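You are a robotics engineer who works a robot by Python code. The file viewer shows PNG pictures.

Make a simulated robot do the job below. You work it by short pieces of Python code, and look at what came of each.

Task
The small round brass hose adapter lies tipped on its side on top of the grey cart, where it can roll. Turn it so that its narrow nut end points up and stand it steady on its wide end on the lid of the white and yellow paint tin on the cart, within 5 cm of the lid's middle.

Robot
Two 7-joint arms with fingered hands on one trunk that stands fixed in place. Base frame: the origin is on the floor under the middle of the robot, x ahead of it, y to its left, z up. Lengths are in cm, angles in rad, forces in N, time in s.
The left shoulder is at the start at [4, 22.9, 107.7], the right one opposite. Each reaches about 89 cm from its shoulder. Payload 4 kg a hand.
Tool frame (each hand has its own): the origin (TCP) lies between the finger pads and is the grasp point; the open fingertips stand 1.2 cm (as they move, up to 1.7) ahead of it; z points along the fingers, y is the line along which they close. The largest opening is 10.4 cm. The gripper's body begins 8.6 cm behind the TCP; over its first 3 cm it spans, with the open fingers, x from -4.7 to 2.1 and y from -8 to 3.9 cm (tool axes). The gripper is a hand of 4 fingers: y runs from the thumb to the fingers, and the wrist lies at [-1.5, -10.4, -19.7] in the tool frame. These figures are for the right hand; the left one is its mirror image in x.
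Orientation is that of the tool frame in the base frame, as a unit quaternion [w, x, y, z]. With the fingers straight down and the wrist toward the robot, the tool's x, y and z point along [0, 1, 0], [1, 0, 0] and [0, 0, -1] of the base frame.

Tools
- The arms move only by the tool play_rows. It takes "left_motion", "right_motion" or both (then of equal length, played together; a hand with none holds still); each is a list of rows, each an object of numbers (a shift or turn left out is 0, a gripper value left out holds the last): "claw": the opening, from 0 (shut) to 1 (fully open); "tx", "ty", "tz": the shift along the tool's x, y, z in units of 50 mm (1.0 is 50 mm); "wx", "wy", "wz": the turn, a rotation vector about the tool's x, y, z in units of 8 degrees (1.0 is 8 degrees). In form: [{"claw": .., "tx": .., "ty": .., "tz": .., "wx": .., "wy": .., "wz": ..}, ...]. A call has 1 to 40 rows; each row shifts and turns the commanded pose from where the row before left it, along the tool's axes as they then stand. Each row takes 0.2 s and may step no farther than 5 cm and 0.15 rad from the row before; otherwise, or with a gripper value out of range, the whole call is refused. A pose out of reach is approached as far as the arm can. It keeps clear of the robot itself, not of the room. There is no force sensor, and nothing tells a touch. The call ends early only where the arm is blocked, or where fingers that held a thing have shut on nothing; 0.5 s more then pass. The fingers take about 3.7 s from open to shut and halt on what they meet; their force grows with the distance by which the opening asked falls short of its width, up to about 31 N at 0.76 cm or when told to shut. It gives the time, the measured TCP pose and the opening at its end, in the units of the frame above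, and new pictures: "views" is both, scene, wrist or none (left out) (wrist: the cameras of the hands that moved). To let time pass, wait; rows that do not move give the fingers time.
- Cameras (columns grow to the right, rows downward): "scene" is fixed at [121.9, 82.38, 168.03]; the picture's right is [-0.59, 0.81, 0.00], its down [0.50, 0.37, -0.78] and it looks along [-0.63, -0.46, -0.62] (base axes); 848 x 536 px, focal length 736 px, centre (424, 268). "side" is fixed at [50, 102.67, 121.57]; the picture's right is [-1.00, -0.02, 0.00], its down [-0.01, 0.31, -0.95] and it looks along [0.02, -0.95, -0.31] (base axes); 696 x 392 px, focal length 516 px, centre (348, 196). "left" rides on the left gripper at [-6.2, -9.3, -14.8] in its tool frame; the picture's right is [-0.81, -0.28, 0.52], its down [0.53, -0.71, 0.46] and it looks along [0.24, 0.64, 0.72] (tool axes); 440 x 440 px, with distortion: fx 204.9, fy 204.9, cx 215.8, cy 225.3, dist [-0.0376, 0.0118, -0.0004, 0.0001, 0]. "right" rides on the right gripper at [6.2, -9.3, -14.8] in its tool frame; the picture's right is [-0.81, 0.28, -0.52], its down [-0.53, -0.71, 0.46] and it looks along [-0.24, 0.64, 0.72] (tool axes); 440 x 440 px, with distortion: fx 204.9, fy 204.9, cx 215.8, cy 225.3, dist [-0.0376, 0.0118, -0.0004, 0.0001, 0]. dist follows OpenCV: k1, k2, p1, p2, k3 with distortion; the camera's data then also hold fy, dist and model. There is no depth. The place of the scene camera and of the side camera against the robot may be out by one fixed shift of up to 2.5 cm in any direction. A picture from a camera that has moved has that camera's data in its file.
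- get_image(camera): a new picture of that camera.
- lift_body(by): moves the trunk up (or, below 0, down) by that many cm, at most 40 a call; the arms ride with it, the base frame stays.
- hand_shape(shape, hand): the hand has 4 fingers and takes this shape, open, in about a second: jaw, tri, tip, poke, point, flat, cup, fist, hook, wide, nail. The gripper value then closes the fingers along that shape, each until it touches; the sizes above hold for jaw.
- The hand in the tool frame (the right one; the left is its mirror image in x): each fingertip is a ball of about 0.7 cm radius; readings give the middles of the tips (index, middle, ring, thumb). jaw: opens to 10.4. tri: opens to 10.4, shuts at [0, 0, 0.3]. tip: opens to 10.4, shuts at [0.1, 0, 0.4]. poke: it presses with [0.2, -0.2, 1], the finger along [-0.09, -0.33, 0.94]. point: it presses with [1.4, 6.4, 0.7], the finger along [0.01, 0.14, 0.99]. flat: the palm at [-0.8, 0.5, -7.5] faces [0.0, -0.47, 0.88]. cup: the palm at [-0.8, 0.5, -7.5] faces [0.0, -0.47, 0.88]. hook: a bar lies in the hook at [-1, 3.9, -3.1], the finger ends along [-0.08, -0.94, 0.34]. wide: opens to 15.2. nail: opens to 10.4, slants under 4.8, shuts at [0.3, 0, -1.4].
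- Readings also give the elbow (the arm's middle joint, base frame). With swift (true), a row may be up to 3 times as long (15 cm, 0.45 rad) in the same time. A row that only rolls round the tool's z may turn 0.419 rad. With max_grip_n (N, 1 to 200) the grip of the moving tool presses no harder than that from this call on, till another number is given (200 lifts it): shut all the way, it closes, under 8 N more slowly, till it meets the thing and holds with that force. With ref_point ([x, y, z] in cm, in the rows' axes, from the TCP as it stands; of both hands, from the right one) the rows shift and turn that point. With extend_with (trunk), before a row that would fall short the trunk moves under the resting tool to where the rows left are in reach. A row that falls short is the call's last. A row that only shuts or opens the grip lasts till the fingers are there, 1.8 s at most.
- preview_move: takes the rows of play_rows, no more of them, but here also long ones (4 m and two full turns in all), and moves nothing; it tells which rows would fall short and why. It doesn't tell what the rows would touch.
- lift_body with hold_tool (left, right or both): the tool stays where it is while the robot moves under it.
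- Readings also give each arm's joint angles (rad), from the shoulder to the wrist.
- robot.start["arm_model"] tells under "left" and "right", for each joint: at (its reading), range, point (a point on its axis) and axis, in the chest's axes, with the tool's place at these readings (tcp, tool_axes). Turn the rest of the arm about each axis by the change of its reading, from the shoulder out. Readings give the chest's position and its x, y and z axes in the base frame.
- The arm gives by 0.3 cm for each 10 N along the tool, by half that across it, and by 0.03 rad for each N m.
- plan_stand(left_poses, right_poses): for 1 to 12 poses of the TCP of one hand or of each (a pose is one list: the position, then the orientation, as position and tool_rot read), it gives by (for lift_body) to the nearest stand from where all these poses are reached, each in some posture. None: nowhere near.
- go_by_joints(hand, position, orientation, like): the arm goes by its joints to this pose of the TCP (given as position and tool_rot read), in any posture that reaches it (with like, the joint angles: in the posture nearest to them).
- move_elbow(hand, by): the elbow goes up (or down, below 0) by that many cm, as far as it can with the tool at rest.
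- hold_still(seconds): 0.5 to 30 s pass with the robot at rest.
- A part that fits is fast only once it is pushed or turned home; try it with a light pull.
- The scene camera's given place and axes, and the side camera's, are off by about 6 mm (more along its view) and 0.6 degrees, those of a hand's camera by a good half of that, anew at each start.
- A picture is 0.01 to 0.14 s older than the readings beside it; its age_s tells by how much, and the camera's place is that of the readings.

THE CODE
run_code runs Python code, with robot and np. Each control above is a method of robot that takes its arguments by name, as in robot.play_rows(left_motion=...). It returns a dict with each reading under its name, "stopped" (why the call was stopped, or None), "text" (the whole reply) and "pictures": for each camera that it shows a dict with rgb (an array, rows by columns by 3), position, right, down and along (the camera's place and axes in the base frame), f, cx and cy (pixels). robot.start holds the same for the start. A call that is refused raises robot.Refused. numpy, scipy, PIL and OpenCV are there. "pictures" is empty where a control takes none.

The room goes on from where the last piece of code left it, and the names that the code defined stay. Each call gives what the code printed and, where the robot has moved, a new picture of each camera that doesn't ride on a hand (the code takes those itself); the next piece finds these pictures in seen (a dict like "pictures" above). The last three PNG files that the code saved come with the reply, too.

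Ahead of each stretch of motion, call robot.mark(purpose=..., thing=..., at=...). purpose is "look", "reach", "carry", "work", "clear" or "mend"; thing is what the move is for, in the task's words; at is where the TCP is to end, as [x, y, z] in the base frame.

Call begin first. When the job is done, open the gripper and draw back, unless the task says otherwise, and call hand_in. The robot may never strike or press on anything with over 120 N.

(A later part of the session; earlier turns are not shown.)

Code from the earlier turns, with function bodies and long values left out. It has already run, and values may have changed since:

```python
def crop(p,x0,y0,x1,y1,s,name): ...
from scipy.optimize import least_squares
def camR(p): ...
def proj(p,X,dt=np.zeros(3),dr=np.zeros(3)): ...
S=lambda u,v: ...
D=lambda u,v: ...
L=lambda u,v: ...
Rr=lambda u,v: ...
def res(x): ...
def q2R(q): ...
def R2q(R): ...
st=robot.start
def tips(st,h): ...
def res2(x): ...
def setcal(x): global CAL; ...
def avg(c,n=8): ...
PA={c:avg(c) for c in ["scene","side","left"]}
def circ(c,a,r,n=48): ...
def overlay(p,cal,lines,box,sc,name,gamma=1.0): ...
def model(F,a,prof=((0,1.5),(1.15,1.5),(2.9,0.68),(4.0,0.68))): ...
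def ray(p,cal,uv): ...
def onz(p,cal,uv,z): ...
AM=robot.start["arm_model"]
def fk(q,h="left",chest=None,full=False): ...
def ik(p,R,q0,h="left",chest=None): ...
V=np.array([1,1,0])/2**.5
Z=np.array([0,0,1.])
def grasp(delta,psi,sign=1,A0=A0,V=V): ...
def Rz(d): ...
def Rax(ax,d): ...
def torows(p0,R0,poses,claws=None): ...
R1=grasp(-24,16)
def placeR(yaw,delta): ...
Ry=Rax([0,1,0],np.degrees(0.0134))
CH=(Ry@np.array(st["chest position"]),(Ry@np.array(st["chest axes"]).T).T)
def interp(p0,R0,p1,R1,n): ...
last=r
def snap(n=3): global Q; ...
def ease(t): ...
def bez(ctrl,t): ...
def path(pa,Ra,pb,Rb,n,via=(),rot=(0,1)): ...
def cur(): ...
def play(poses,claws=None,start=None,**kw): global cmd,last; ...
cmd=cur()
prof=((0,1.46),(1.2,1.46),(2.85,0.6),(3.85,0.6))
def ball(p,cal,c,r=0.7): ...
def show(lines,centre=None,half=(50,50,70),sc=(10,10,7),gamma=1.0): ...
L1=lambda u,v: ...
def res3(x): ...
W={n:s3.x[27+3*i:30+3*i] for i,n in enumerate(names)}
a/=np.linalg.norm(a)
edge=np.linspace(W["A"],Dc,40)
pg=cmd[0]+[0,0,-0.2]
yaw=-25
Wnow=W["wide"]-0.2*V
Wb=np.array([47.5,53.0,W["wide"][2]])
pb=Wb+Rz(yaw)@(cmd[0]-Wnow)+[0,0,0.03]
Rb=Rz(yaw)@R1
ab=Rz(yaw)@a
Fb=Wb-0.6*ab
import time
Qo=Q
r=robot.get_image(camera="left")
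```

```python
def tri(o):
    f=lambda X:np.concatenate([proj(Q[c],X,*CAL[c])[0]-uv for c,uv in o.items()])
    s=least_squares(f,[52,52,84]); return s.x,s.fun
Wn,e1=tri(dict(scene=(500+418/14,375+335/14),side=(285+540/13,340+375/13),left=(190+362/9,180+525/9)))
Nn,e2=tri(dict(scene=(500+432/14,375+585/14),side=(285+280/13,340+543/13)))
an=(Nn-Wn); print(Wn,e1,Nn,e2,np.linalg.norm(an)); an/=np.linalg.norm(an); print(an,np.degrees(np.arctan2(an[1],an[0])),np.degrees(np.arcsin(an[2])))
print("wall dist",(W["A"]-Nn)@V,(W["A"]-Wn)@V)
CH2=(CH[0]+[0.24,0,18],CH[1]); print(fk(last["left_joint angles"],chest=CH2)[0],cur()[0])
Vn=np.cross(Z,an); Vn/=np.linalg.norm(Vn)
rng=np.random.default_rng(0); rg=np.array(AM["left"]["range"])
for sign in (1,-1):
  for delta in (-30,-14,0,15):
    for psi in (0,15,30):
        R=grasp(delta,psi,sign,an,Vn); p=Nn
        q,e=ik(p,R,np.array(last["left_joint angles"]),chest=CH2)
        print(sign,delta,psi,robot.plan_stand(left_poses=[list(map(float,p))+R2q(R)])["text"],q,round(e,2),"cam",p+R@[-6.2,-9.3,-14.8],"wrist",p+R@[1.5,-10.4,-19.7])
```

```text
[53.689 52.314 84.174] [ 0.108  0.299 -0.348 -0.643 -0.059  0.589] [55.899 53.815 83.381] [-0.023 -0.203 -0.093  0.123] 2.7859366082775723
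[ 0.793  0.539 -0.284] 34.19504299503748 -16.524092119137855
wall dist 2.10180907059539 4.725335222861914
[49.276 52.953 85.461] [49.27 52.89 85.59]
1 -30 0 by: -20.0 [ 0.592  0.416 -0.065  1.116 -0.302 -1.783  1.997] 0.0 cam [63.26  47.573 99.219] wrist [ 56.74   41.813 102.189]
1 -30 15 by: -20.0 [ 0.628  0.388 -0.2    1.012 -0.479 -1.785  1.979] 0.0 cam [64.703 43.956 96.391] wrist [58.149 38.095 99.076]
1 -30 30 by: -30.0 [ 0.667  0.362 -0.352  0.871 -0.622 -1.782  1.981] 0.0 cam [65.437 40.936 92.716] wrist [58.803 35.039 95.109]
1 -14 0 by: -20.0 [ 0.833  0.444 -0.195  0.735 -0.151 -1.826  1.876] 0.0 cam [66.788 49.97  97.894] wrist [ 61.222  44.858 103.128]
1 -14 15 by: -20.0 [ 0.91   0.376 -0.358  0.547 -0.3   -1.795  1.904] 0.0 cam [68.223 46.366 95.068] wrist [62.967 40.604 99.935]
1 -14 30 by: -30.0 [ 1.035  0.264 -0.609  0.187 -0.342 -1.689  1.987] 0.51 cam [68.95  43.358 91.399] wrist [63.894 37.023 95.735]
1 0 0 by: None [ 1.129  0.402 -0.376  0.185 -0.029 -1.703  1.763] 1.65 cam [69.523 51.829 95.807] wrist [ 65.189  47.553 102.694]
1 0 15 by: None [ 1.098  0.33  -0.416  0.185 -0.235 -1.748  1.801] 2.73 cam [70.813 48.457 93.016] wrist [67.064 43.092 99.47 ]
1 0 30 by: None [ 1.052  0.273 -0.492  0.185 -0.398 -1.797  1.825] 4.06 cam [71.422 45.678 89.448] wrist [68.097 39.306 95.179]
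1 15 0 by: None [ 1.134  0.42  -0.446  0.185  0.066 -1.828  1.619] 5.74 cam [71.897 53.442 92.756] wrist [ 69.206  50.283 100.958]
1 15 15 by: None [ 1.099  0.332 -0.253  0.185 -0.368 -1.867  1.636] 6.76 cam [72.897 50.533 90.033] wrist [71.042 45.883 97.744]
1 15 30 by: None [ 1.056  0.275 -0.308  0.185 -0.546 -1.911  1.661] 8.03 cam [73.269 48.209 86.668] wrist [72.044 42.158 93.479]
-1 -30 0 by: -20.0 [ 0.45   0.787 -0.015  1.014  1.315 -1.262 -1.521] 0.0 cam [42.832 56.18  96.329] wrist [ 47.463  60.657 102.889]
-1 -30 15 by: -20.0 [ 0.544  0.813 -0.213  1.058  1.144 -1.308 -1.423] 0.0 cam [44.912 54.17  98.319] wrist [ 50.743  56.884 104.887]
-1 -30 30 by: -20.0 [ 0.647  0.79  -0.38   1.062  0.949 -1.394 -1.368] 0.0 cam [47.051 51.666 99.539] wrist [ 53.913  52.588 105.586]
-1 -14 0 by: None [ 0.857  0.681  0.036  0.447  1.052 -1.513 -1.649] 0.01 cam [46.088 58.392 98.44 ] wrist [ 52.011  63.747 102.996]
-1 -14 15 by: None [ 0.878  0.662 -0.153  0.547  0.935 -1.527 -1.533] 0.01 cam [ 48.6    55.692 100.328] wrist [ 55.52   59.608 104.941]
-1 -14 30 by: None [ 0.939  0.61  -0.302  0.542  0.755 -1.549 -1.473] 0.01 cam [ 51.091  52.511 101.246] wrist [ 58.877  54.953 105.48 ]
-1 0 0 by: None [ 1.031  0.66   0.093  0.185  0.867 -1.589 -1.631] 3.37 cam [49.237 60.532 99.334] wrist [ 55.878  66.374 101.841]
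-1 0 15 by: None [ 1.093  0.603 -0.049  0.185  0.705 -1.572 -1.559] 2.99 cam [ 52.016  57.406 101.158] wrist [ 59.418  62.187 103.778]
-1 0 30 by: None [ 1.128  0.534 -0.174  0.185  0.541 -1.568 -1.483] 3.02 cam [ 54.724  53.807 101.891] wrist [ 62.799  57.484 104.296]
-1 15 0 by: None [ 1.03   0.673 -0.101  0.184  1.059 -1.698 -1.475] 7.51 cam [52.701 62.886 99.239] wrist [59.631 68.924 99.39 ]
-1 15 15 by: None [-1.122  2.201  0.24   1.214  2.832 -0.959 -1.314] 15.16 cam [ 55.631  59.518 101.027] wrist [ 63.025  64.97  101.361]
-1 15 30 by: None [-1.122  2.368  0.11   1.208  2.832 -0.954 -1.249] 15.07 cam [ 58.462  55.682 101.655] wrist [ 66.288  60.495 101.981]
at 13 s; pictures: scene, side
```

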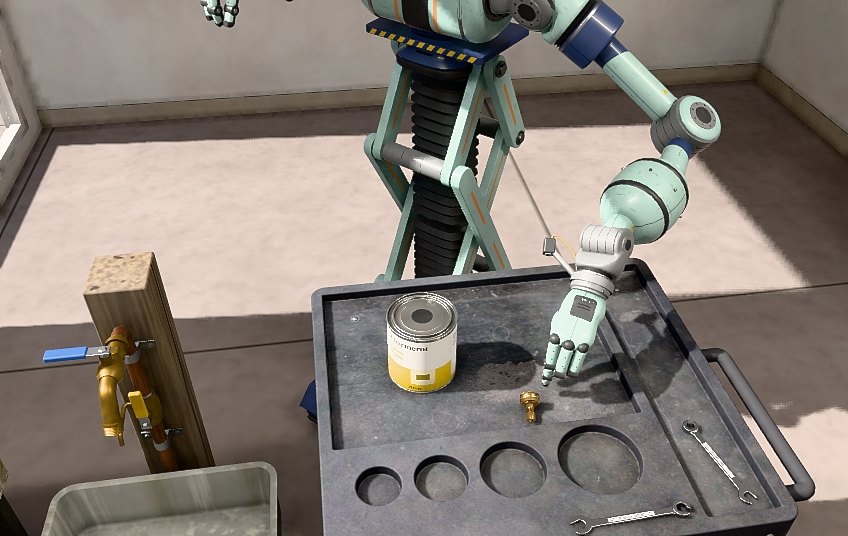

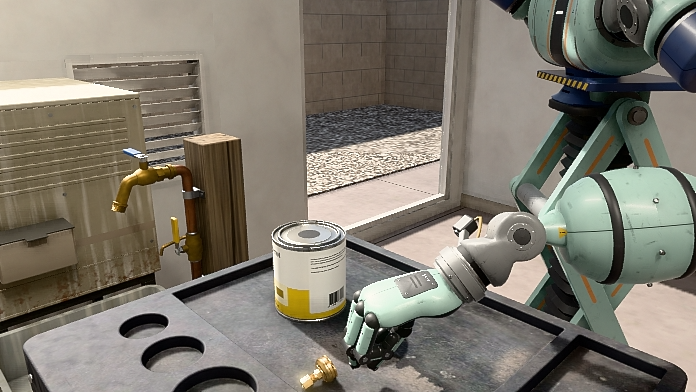

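```python
cmd=cur()
Fn=Wn-0.6*an
PIN=np.array([0,0,0.35])
for delta in (-24,-20,-16.5,-13,-10):
  for psi in (0,):
    Rg=grasp(delta,psi,-1,an,Vn); pgr=Fn+2.75*an-Rg@PIN
    Rp=grasp(delta,0,-1,Z,Vn); pp=W["lid"]+[0,0,2.75]-Rp@PIN
    wp=[(pgr+[0,0,6],Rg),(pgr,Rg),(pgr+[-3,0,14],grasp(delta-40,psi,-1,an,Vn)),(pp+[0,0,4],Rp),(pp,Rp)]
    print(delta,psi,robot.preview_move(left_motion=torows(*cmd,wp))["text"])
    q=np.array(last["left_joint angles"]); pa,Ra=cmd
    for p,R in wp:
        for pi,Ri in interp(pa,Ra,p,R,6): q,e=ik(pi,Ri,q,chest=CH2)
        pa,Ra=p,R; pts=fk(q,chest=CH2,full=True)[2]
        print("  ",p,q,round(e,2),"elbow",pts[3],"wrist",pts[5],"cam",p+R@[-6.2,-9.3,-14.8])
crop(PA["side"],262,210,356,265,12,"a.png")
crop(PA["scene"],380,285,465,350,12,"b.png")
crop(Q["left"],0,0,440,440,2,"c.png")
```

```text
-24 0 every row is in reach
left fingertips at the last pose, as now bent (base frame): [[57.7, 34.2, 96.8], [52.7, 32.2, 95.5], [51.4, 31.7, 96.7], [56.4, 35.6, 96.8]]
   [55.357 53.447 89.909] [ 0.579  0.998 -0.337  1.076  1.596 -1.277 -1.345] 0.0 elbow [ 18.571  51.35  110.63 ] wrist [ 48.592  61.473 109.656] cam [ 43.453  56.602 103.777]
   [55.357 53.447 83.909] [ 0.567  0.916 -0.353  0.934  1.583 -1.216 -1.472] 0.0 elbow [ 19.598  49.624 108.52 ] wrist [ 48.592  61.473 103.656] cam [43.453 56.602 97.777]
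   [52.357 53.447 97.909] [-0.329  1.118  0.343  1.825  1.311 -0.653 -1.257] 0.0 elbow [  3.625  54.368 111.271] wrist [ 35.304  54.482 112.34 ] cam [ 34.642  52.654 103.343]
   [ 56.835  34.569 100.711] [-0.133  0.32   0.026  1.855  0.191  0.202 -1.695] 0.0 elbow [ 3.911 33.838 92.798] wrist [35.565 32.739 94.055] cam [42.511 36.08  89.027]
   [56.835 34.569 96.711] [-0.131  0.309 -0.001  1.732  0.179  0.324 -1.699] 0.0 elbow [ 3.982 33.418 92.657] wrist [35.565 32.739 90.055] cam [42.511 36.08  85.027]
-20 0 every row is in reach
left fingertips at the last pose, as now bent (base frame): [[57.7, 34.1, 96.8], [52.6, 32.2, 95.8], [51.4, 31.7, 97.2], [56.4, 35.6, 96.8]]
   [55.377 53.46  89.912] [ 0.656  0.962 -0.356  0.977  1.58  -1.361 -1.353] 0.0 elbow [ 20.305  50.592 110.803] wrist [ 49.754  62.262 109.686] cam [ 44.289  57.17  104.309]
   [55.377 53.46  83.912] [ 0.651  0.88  -0.372  0.819  1.564 -1.298 -1.488] 0.0 elbow [ 21.547  48.795 108.949] wrist [ 49.754  62.263 103.685] cam [44.289 57.17  98.309]
   [52.377 53.46  97.912] [-0.273  1.129  0.32   1.794  1.36  -0.73  -1.252] 0.0 elbow [  4.543  54.503 111.467] wrist [ 36.184  55.08  113.25 ] cam [ 35.006  52.901 104.386]
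   [ 56.828  34.564 100.733] [-0.141  0.31   0.042  1.905  0.171  0.102 -1.637] 0.0 elbow [ 3.644 33.562 92.723] wrist [35.21  32.499 95.393] cam [41.852 35.632 89.845]
   [56.828 34.564 96.733] [-0.144  0.298  0.017  1.787  0.16   0.225 -1.644] 0.0 elbow [ 3.542 33.11  92.587] wrist [35.211 32.499 91.393] cam [41.852 35.632 85.845]
-16.5 0 every row is in reach
left fingertips at the last pose, as now bent (base frame): [[57.7, 34.1, 96.8], [52.6, 32.1, 96.1], [51.4, 31.7, 97.6], [56.4, 35.6, 96.8]]
   [55.394 53.472 89.912] [ 0.728  0.928 -0.375  0.878  1.562 -1.431 -1.366] 0.0 elbow [ 21.946  49.854 111.161] wrist [ 50.769  62.952 109.631] cam [ 45.045  57.684 104.715]
   [55.394 53.472 83.912] [ 0.736  0.844 -0.394  0.694  1.543 -1.366 -1.514] 0.0 elbow [ 23.512  47.924 109.621] wrist [ 50.77   62.953 103.631] cam [45.045 57.684 98.715]
   [52.394 53.472 97.912] [-0.22   1.141  0.291  1.763  1.401 -0.793 -1.245] 0.0 elbow [  5.395  54.634 111.72 ] wrist [ 36.996  55.632 113.984] cam [ 35.373  53.15  105.27 ]
   [ 56.822  34.56  100.754] [-0.145  0.307  0.051  1.946  0.151  0.015 -1.58 ] 0.0 elbow [ 3.527 33.482 92.704] wrist [34.965 32.331 96.586] cam [41.315 35.267 90.606]
   [56.822 34.56  96.754] [-0.152  0.293  0.029  1.831  0.14   0.138 -1.589] 0.0 elbow [ 3.274 32.959 92.559] wrist [34.965 32.331 92.586] cam [41.315 35.267 86.606]
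-13 0 left hand would fall short: row 4 (row 4: joint 7 at its end (1 is at the shoulder); short by 15.2 cm and 0.89 rad; another posture of the arm reaches the last pose; with extend_with the robot looks for a place from which the rows are in reach)
left fingertips at the last pose, as now bent (base frame): [[57.7, 34.1, 96.8], [52.5, 32.1, 96.5], [51.5, 31.8, 98.0], [56.4, 35.6, 96.8]]
   [55.412 53.484 89.912] [ 0.808  0.891 -0.398  0.761  1.539 -1.496 -1.389] 0.0 elbow [ 23.755  49.004 111.765] wrist [ 51.78   63.639 109.502] cam [ 45.819  58.21  105.065]
   [55.412 53.484 83.912] [ 0.844  0.799 -0.423  0.525  1.511 -1.429 -1.564] 0.0 elbow [ 25.97   46.757 110.815] wrist [ 51.78   63.64  103.502] cam [45.819 58.21  99.065]
   [52.412 53.484 97.912] [-0.161  1.154  0.255  1.728  1.441 -0.854 -1.237] 0.0 elbow [  6.289  54.76  112.023] wrist [ 37.843  56.207 114.657] cam [ 35.784  53.43  106.127]
   [ 56.818  34.557 100.774] [-0.145  0.31   0.056  1.984  0.13  -0.072 -1.517] 0.0 elbow [ 3.518 33.603 92.744] wrist [34.779 32.206 97.795] cam [40.817 34.929 91.404]
   [56.818 34.557 96.774] [-0.156  0.292  0.037  1.873  0.118  0.051 -1.529] 0.0 elbow [ 3.115 32.973 92.575] wrist [34.78  32.205 93.795] cam [40.817 34.929 87.404]
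-10 0 left hand would fall short: row 2 (row 2: the arm is stretched; short by 3.4 cm and 0.0 rad; another posture of the arm reaches the last pose; with extend_with the robot looks for a place from which the rows are in reach)
left fingertips at the last pose, as now bent (base frame): [[57.7, 34.1, 96.8], [52.5, 32.1, 96.7], [51.6, 31.8, 98.3], [56.4, 35.6, 96.8]]
   [55.427 53.495 89.91 ] [ 0.887  0.855 -0.421  0.637  1.512 -1.549 -1.42 ] 0.0 elbow [ 25.534  48.118 112.588] wrist [ 52.64   64.223 109.332] cam [ 46.496  58.67  105.319]
   [55.427 53.495 83.91 ] [ 1.04   0.715 -0.476  0.188  1.448 -1.47  -1.707] 0.06 elbow [ 30.122  44.486 113.947] wrist [ 52.589  64.177 103.354] cam [46.496 58.67  99.319]
   [52.427 53.495 97.91 ] [-0.11   1.171  0.214  1.695  1.479 -0.897 -1.23 ] 0.0 elbow [  7.062  54.934 112.495] wrist [ 38.595  56.718 115.183] cam [ 36.171  53.692 106.835]
   [ 56.815  34.555 100.792] [-0.143  0.319  0.057  2.014  0.109 -0.146 -1.455] 0.0 elbow [ 3.596 33.913 92.841] wrist [34.67  32.131 98.84 ] cam [40.423 34.661 92.117]
   [56.815 34.555 96.792] [-0.158  0.297  0.04   1.907  0.095 -0.023 -1.468] 0.0 elbow [ 3.066 33.154 92.634] wrist [34.67  32.131 94.84 ] cam [40.423 34.661 88.117]
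at 13 s; pictures: scene, side, a.png, b.png, c.png
```

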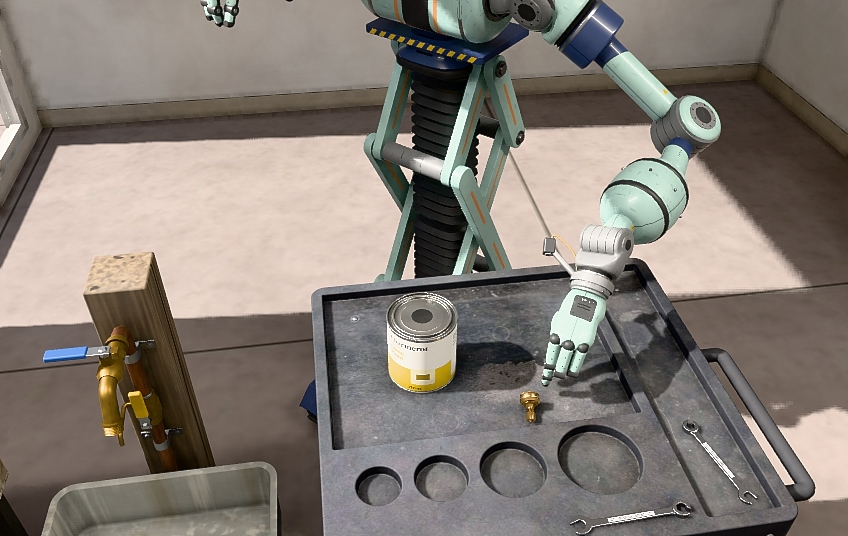

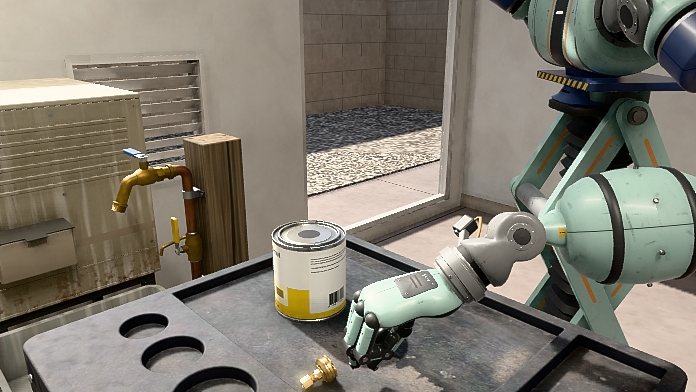

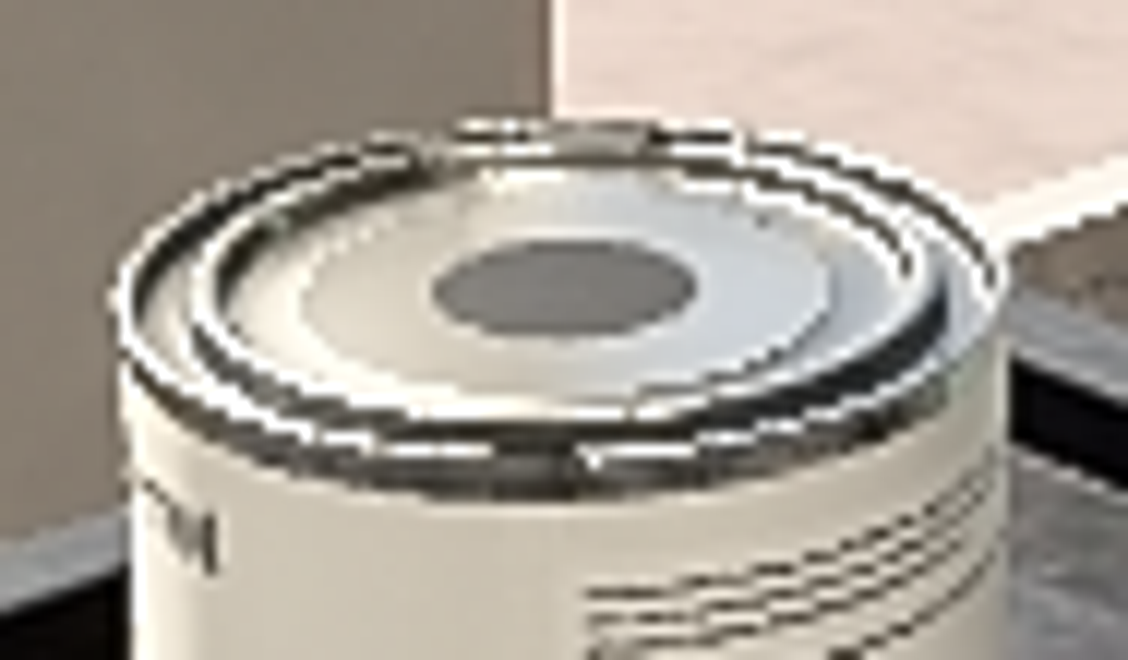

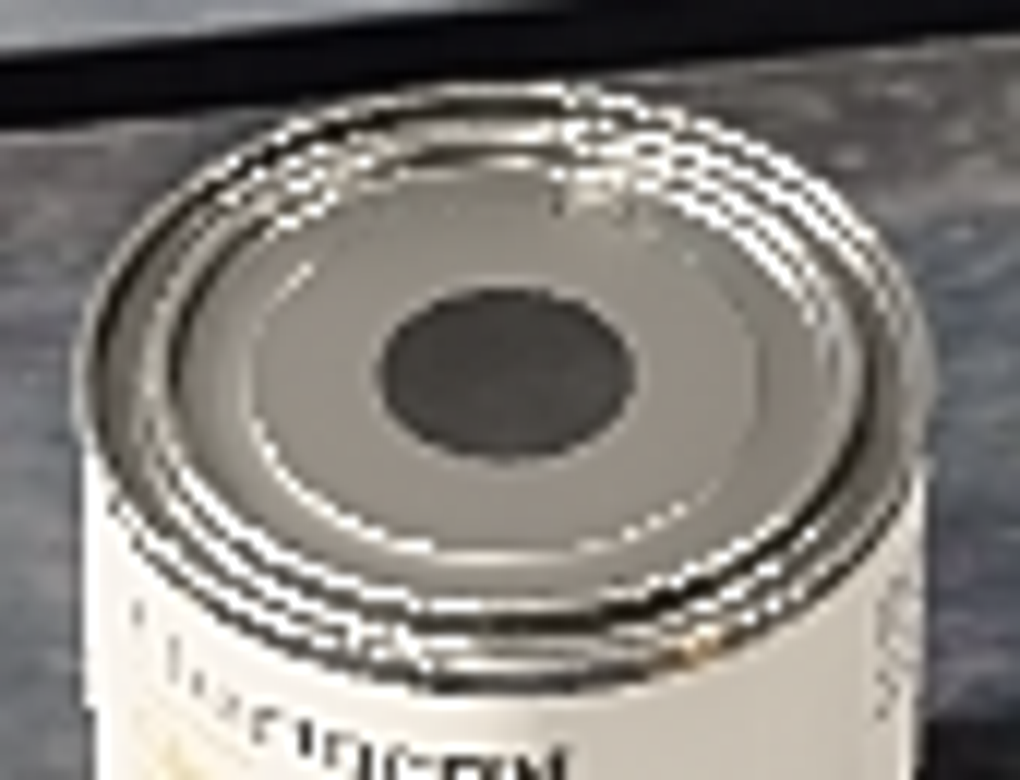

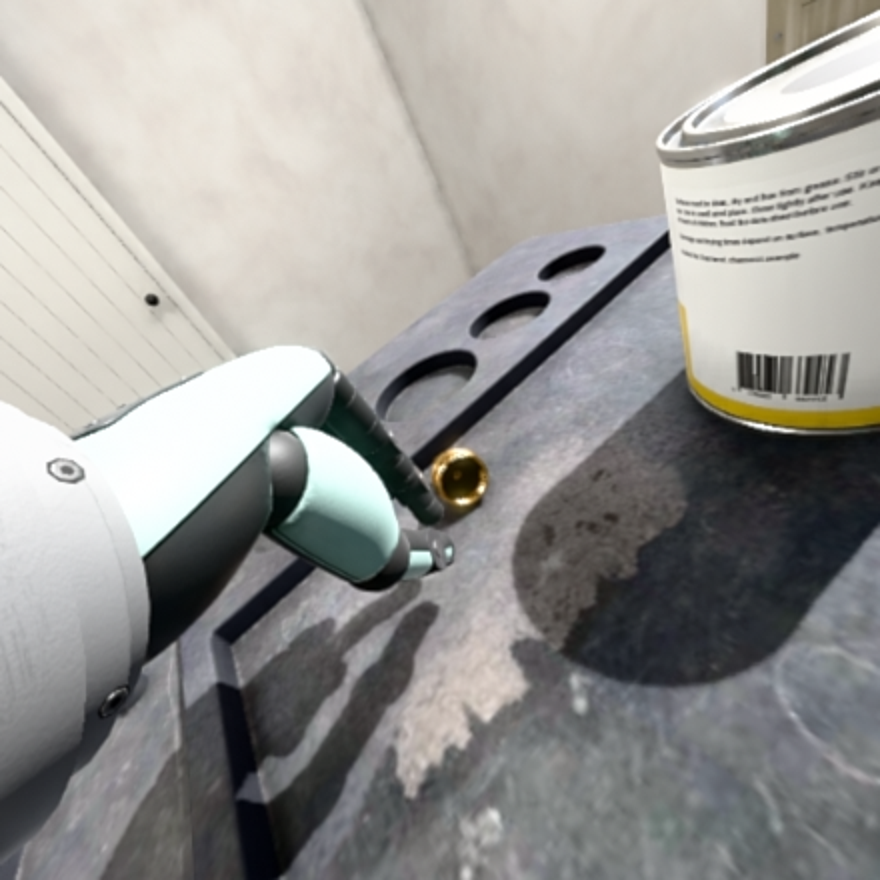

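```python
DELTA=-7
Rg=grasp(DELTA,0,-1,an,Vn); pgr=Fn+2.8*an-Rg@PIN
robot.mark(purpose="mend",thing="brass hose adapter",at=[float(v) for v in pgr])
Rpre=grasp(-19,0,-1,an,Vn); ppre=pgr+[-0.5,-0.3,6]
cmd=cur()
ps=path(*cmd,ppre,Rpre,16,via=[cmd[0]+[0,0,4.5]])
pv=robot.preview_move(left_motion=torows(*cmd,ps))["text"]; print(pv)
assert pv.startswith("every row")
play(ps,list(np.linspace(0.2,0.9,16)))
last=robot.hand_shape(shape="tri",hand="left"); print(last["left_fingertips"])
last=robot.lift_body(by=-14,hold_tool="left"); print(last["text"])
snap()
prof=((0,1.45),(1.15,1.45),(1.45,0.58),(2.2,0.58),(2.82,0.65),(3.97,0.65))
show(model(Fn,an,prof),centre=Wn+[0,0,4],half=(70,90,90),sc=(7,6,6))
```

```text
every row is in reach
left fingertips at the last pose, as now bent (base frame): [[55.4, 52.5, 89.4], [55.2, 53.9, 94.7], [56.5, 55.0, 95.5], [54.4, 54.1, 89.6]]
stopped None t 17.3 pos [54.95 53.25 90.07] err [-0.032  0.018  0.177] roterr [-0.056  0.062 -0.226] w 9.59
 tips [0.0, 5.4, 0.43] [0.01, -5.47, 0.33] base [57.982 48.782 89.641] [51.913 57.8   89.74 ]
 q [0.686, 1.004, -0.471, 0.974, 1.674, -1.328, -1.353] elbow [18.66, 51.53, 112.4]
[[-0.93, 5.95, 0.29], [0.86, 5.26, 0.36], [2.46, -0.66, -5.58], [0.01, -5.99, 0.19]]
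clock: 21.0
left_position: [55.08, 53.19, 89.9]
left_tool_rot: [-0.007, 0.955, 0.294, 0.022]
left_width: 10.25
left_shape: tri
left_fingertips: [[-0.93, 5.95, 0.29], [0.93, 5.9, 0.41], [2.46, -0.66, -5.58], [0.01, -5.99, 0.19]]
left_joint angles: [0.902, 1.11, -0.49, 1.117, 1.681, -1.524, -1.141]
left_elbow: [18.68, 53.14, 103.63]
right_position: [54.84, 5.16, 119.77]
right_tool_rot: [0.0, 0.707, 0.707, -0.001]
right_width: 10.38
right_shape: jaw
right_fingertips: [[0.64, 5.83, 0.32], [-1.08, 5.92, 0.32], [-2.87, 5.86, -0.09], [-0.02, -5.96, 0.19]]
right_joint angles: [2.164, 0.15, -1.513, 1.384, -1.644, 1.607, -1.911]
right_elbow: [32.37, -25.07, 131.4]
trunk travel left (down, up): [-32.3, 18.4]
chest position: [1.45, 0.0, 111.61]
chest axes: [[0.9999, 0.0, -0.0136], [0.0, 1.0, -0.0001], [0.0136, 0.0001, 0.9999]]
scene (np.int64(462), np.int64(311), np.int64(602), np.int64(451)) 7
side (np.int64(236), np.int64(249), np.int64(416), np.int64(429)) 6
left (np.int64(152), np.int64(172), np.int64(332), np.int64(352)) 6
at 21 s; pictures: scene, side, a.png, b.png, c.png
```

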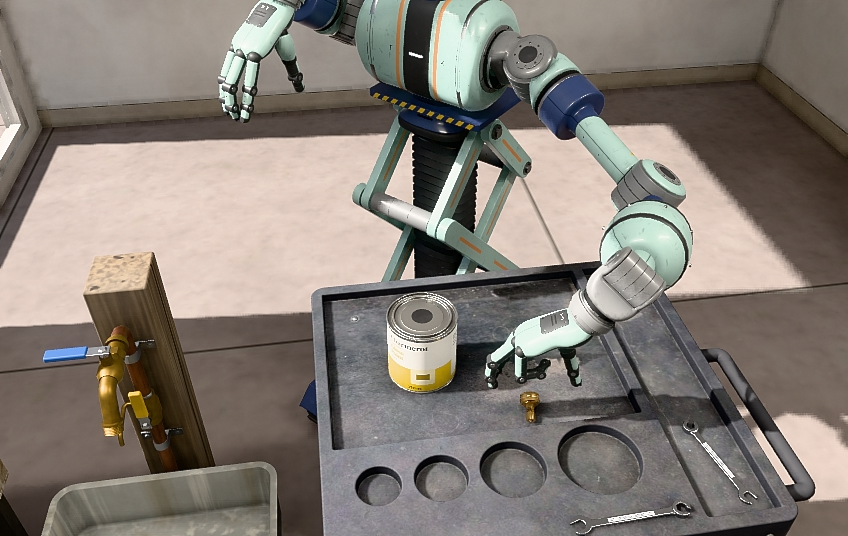

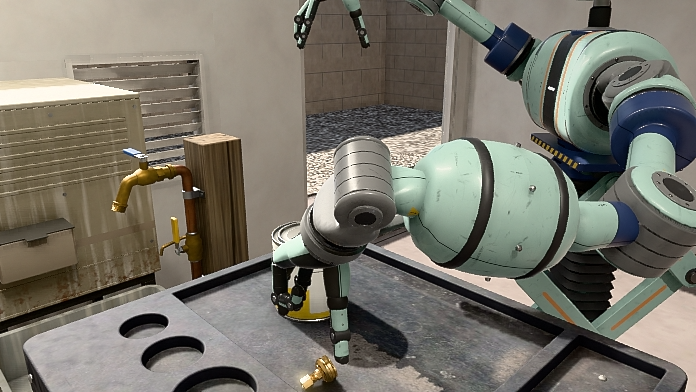

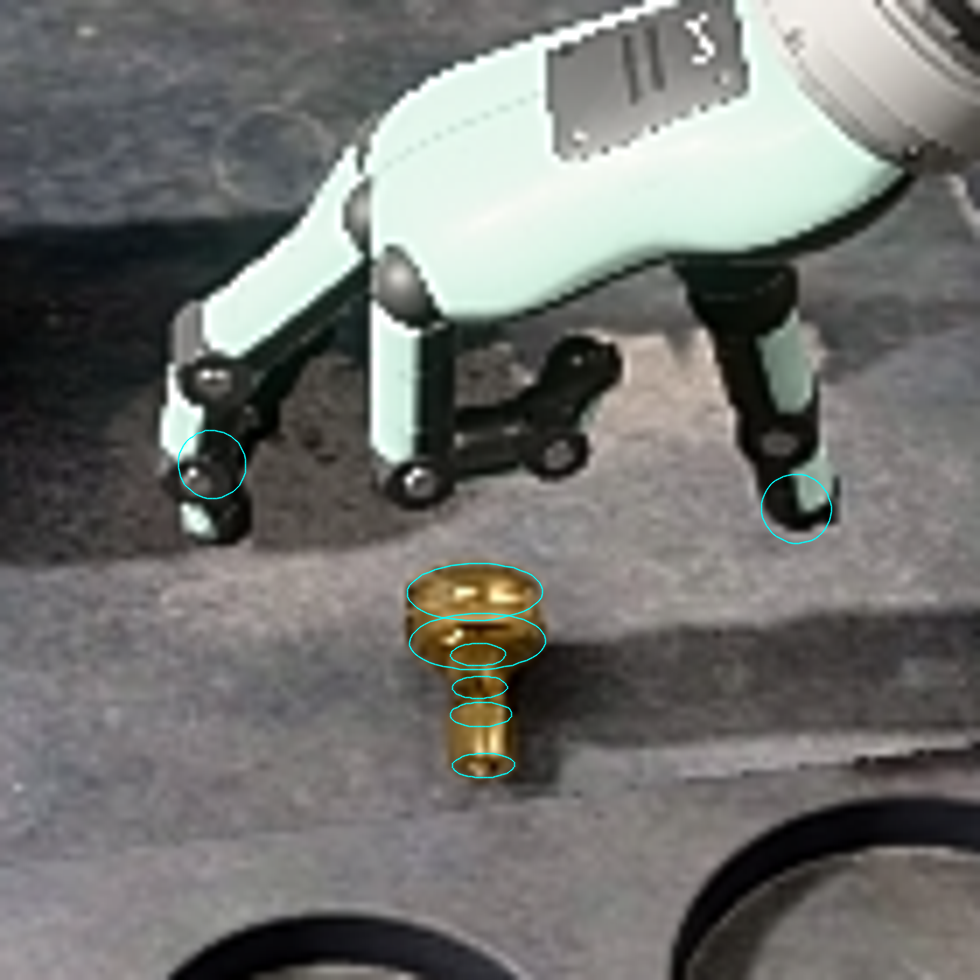

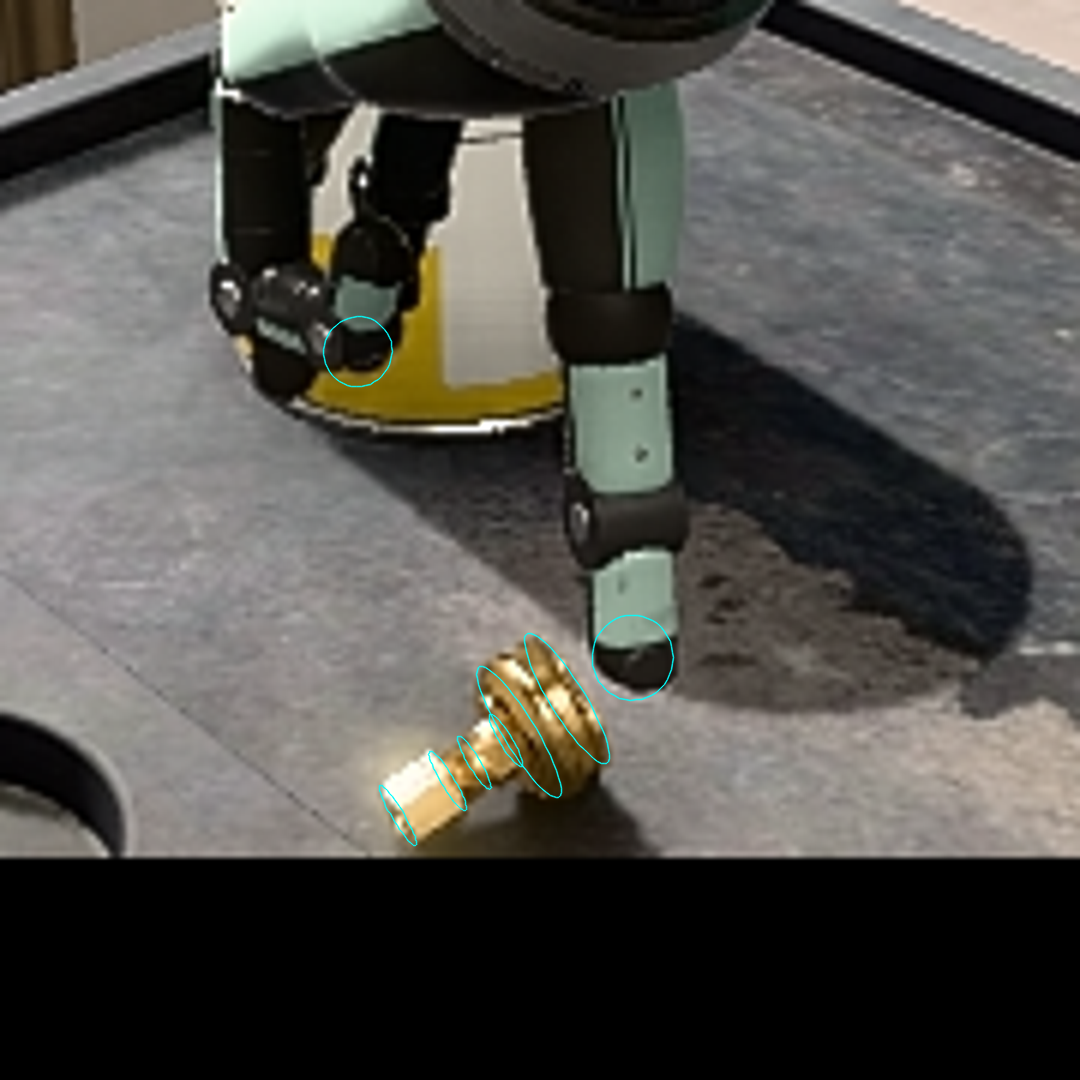

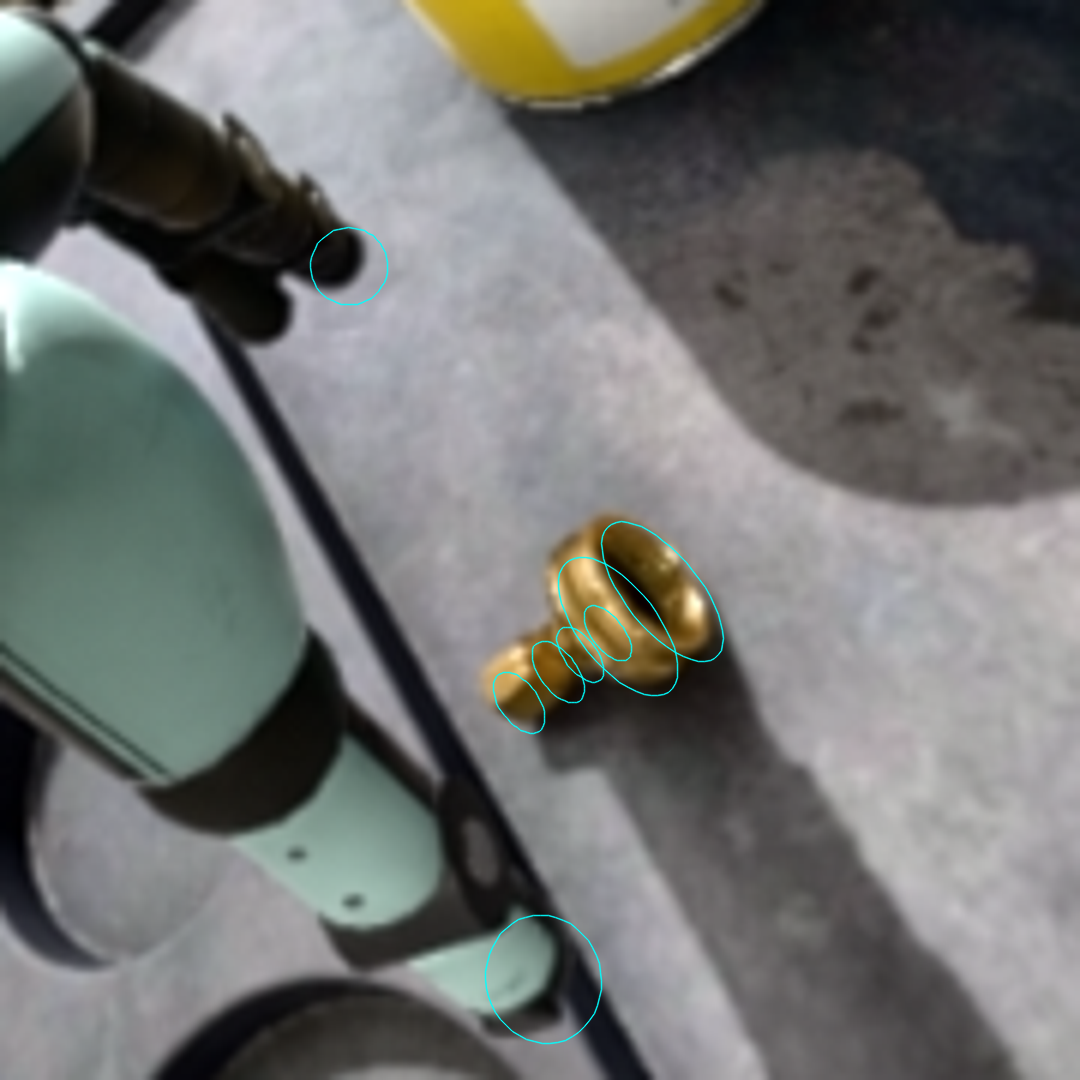

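```python
cmd=cur()
pgr=Fn+2.85*an-Rg@PIN+[0,0,0.0]
print(pgr,Fn+2.85*an)
pa=pgr-1.6*Rg[:,2]
ps=path(*cmd,pa,Rg,13)
pv=robot.preview_move(left_motion=torows(*cmd,ps+[(pgr-[0,0,0.3],Rg)]))["text"]; print(pv)
assert pv.startswith("every row")
robot.mark(purpose="reach",thing="brass hose adapter",at=[float(v) for v in pgr])
play(ps,list(np.maximum(np.linspace(0.93,0.2,13),0.27)),max_grip_n=12)
print(last["left_fingertips"])
def show(lines,centre=None,half=(50,50,70),sc=(10,10,7),gamma=1.0):
    t=tips(last,"left"); centre=(t[0]+t[3])/2 if centre is None else centre
    for c,nm,h,s_ in zip(["scene","side","left"],"abc",half,sc):
        u,v=map(int,proj(Q[c],centre,*CAL[c])[0].round()); box=(u-h,v-h,u+h,v+h); print(c,box,s_)
        overlay(Q[c],CAL[c],list(lines)+[ball(Q[c],CAL[c],t[i],r) for i,r in ((0,.58),(1,.62),(3,.68))],box,s_,nm+".png",gamma)
snap()
show(model(Fn,an,prof),centre=Fn+2.5*an+[0,0,1],half=(35,40,50),sc=(14,12,10),gamma=0.7)
```

```text
[55.522 53.559 83.879] [55.474 53.526 83.534]
every row is in reach
left fingertips at the last pose, as now bent (base frame): [[58.0, 48.2, 83.5], [59.5, 49.2, 83.1], [57.9, 56.1, 88.6], [52.1, 58.5, 83.4]]
stopped None t 24.7 pos [55.66 53.89 85.42] err [-0.081  0.183 -0.037] roterr [ 0.115  0.108 -0.248] w 2.84
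 tips [-0.82, 2.2, 0.39] [-0.03, -2.11, 0.32] base [56.164 51.578 85.165] [54.413 55.595 85.115]
 q [1.103, 0.916, -0.583, 0.641, 1.59, -1.693, -1.299] elbow [25.06, 49.12, 103.91]
[[-0.82, 2.2, 0.39], [0.92, 2.07, 0.41], [2.46, -0.66, -5.58], [-0.03, -2.11, 0.32]]
scene (496, 372, 566, 442) 14
side (273, 330, 353, 410) 12
left (174, 214, 274, 314) 10
at 25 s; pictures: scene, side, a.png, b.png, c.png
```

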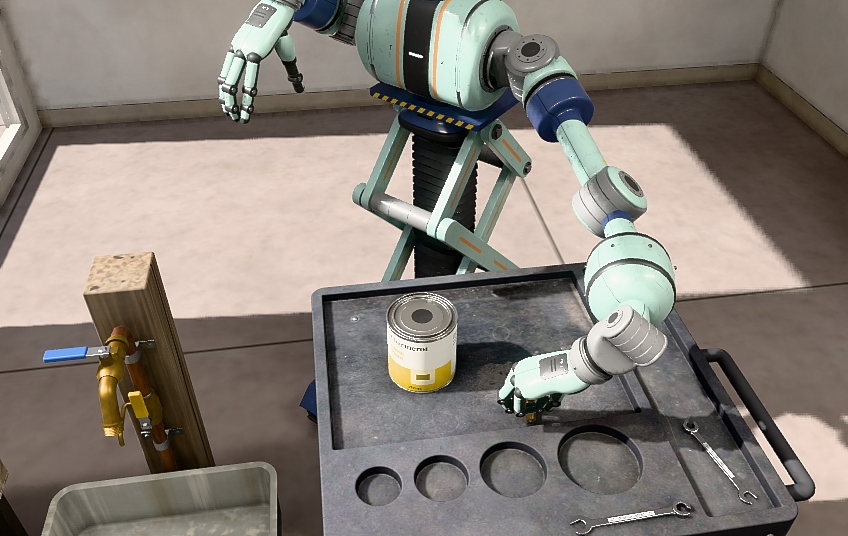

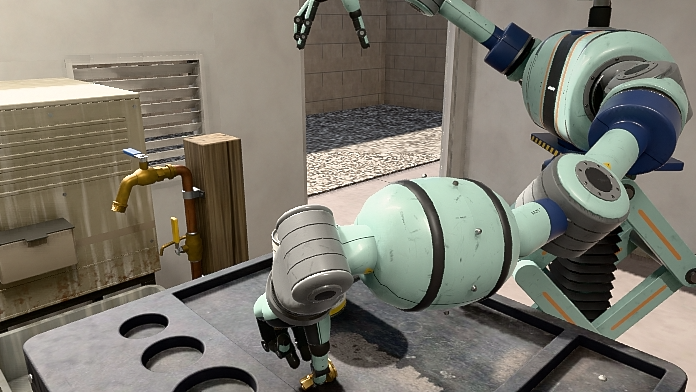

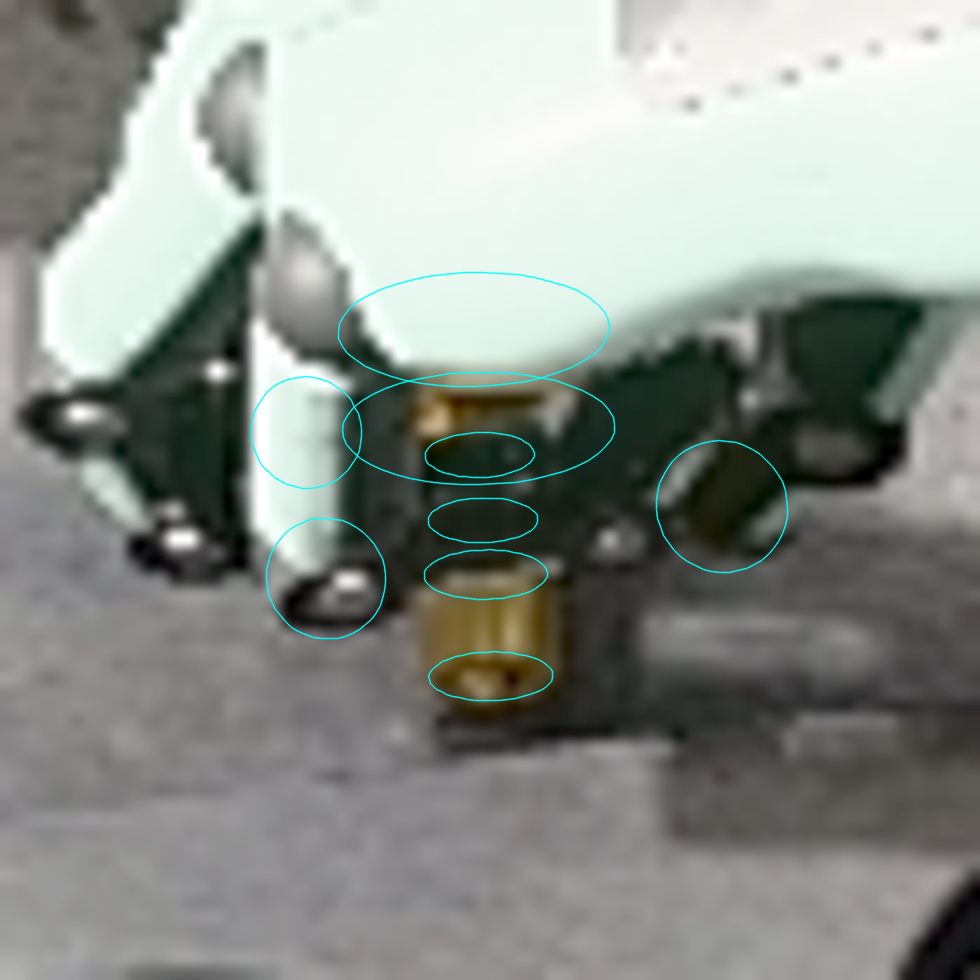

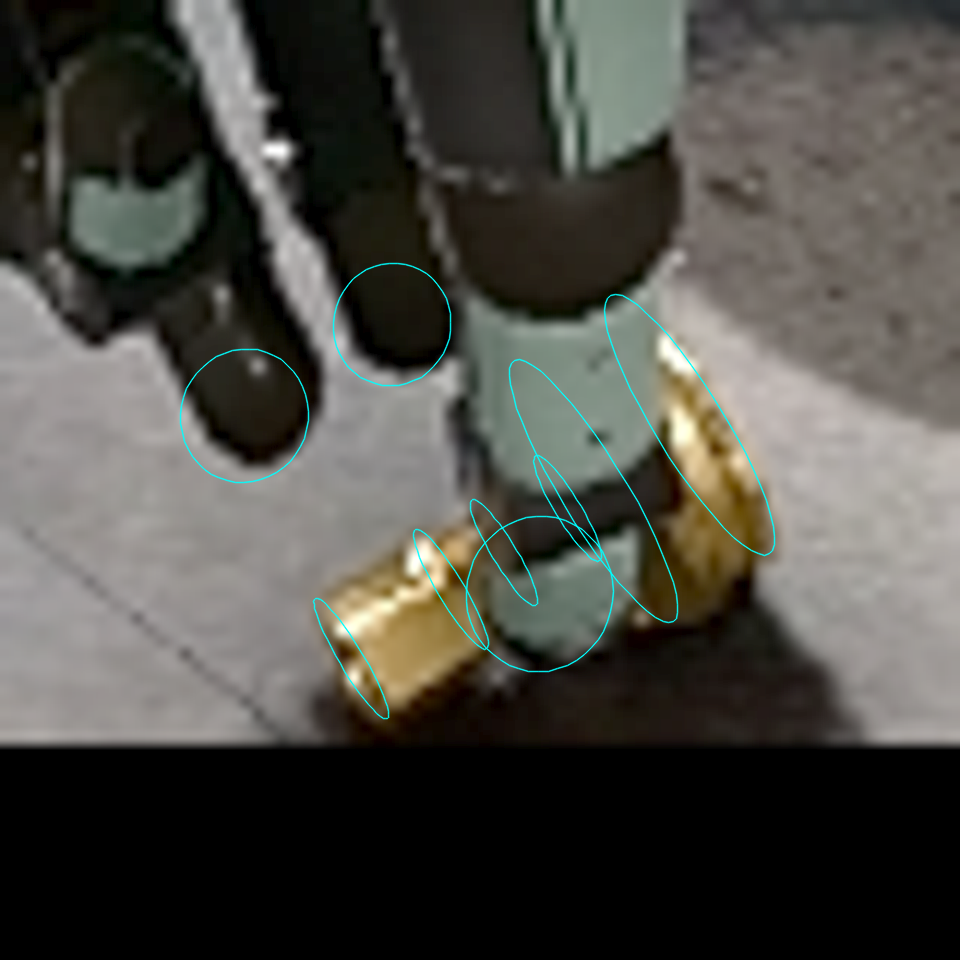

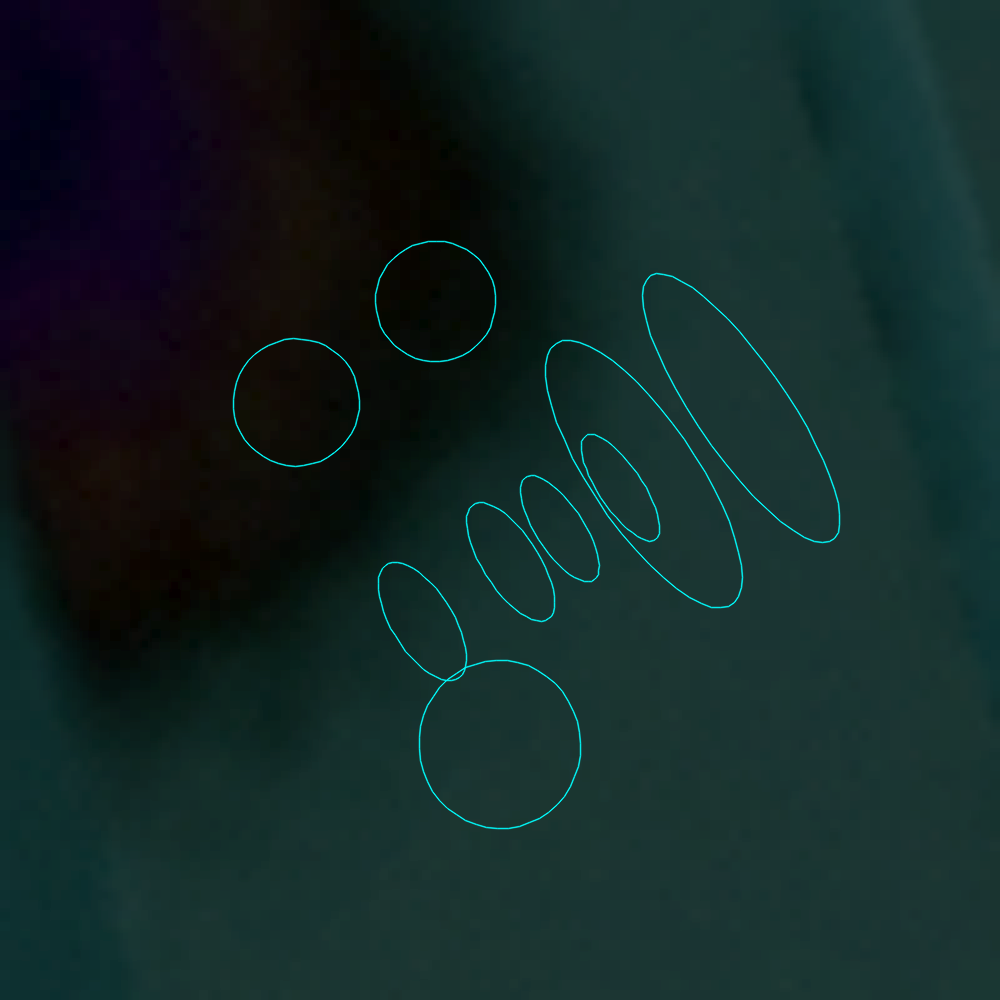

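```python
def chest(): 
    return (Ry@np.array(last["chest position"]),(Ry@np.array(last["chest axes"]).T).T)
CH3=(CH[0]+[0.05,0,4],CH[1])
def camfore(q,ch):
    p,R,pts=fk(q,chest=ch,full=True); cam=p+R@[-6.2,-9.3,-14.8]
    ax=pts[4]-pts[5]; ax/=np.linalg.norm(ax); d=cam-pts[5]; return d@ax,np.linalg.norm(d-(d@ax)*ax),pts,cam,ax,p
for q in (st["left_joint angles"],[0.902, 1.11, -0.49, 1.117, 1.681, -1.524, -1.141],last["left_joint angles"]):
    s_,r_,pts,cam,ax,p=camfore(q,CH3); print(s_,r_,cam,p)
qn,e=ik(pgr,Rg,np.array(last["left_joint angles"]),chest=CH3); print(qn,camfore(qn,CH3)[:2])
lines=[np.array([pts[5]+ax*t for t in (0,25)])]+[circ(pts[5]+ax*t,ax,0.3) for t in (0,5,10,15,20)]
overlay(Q["side"],CAL["side"],lines+[ball(Q["side"],None,cam,1.2)],(240,150,560,392),4,"a.png",0.7)
overlay(Q["scene"],CAL["scene"],lines+[ball(Q["scene"],None,cam,1.2)],(490,200,700,440),5,"b.png",0.8)
overlay(Q["left"],CAL["left"],[],(0,0,440,440),2,"c.png",0.6)
```

```text
0.2552454258017338 9.202720625303192 [ 29.982  42.709 128.365] [ 39.268  48.93  113.567]
7.624876355825035 5.157955368397282 [ 44.134  57.211 104.61 ] [55.027 53.349 90.106]
8.466271433096873 3.613748586289492 [ 47.468  59.595 101.114] [55.689 53.955 85.477]
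[ 1.053  0.92  -0.572  0.67   1.606 -1.662 -1.295] (np.float64(8.349462758733019), np.float64(3.876024361256782))
at 25 s; pictures: a.png, b.png, c.png
```

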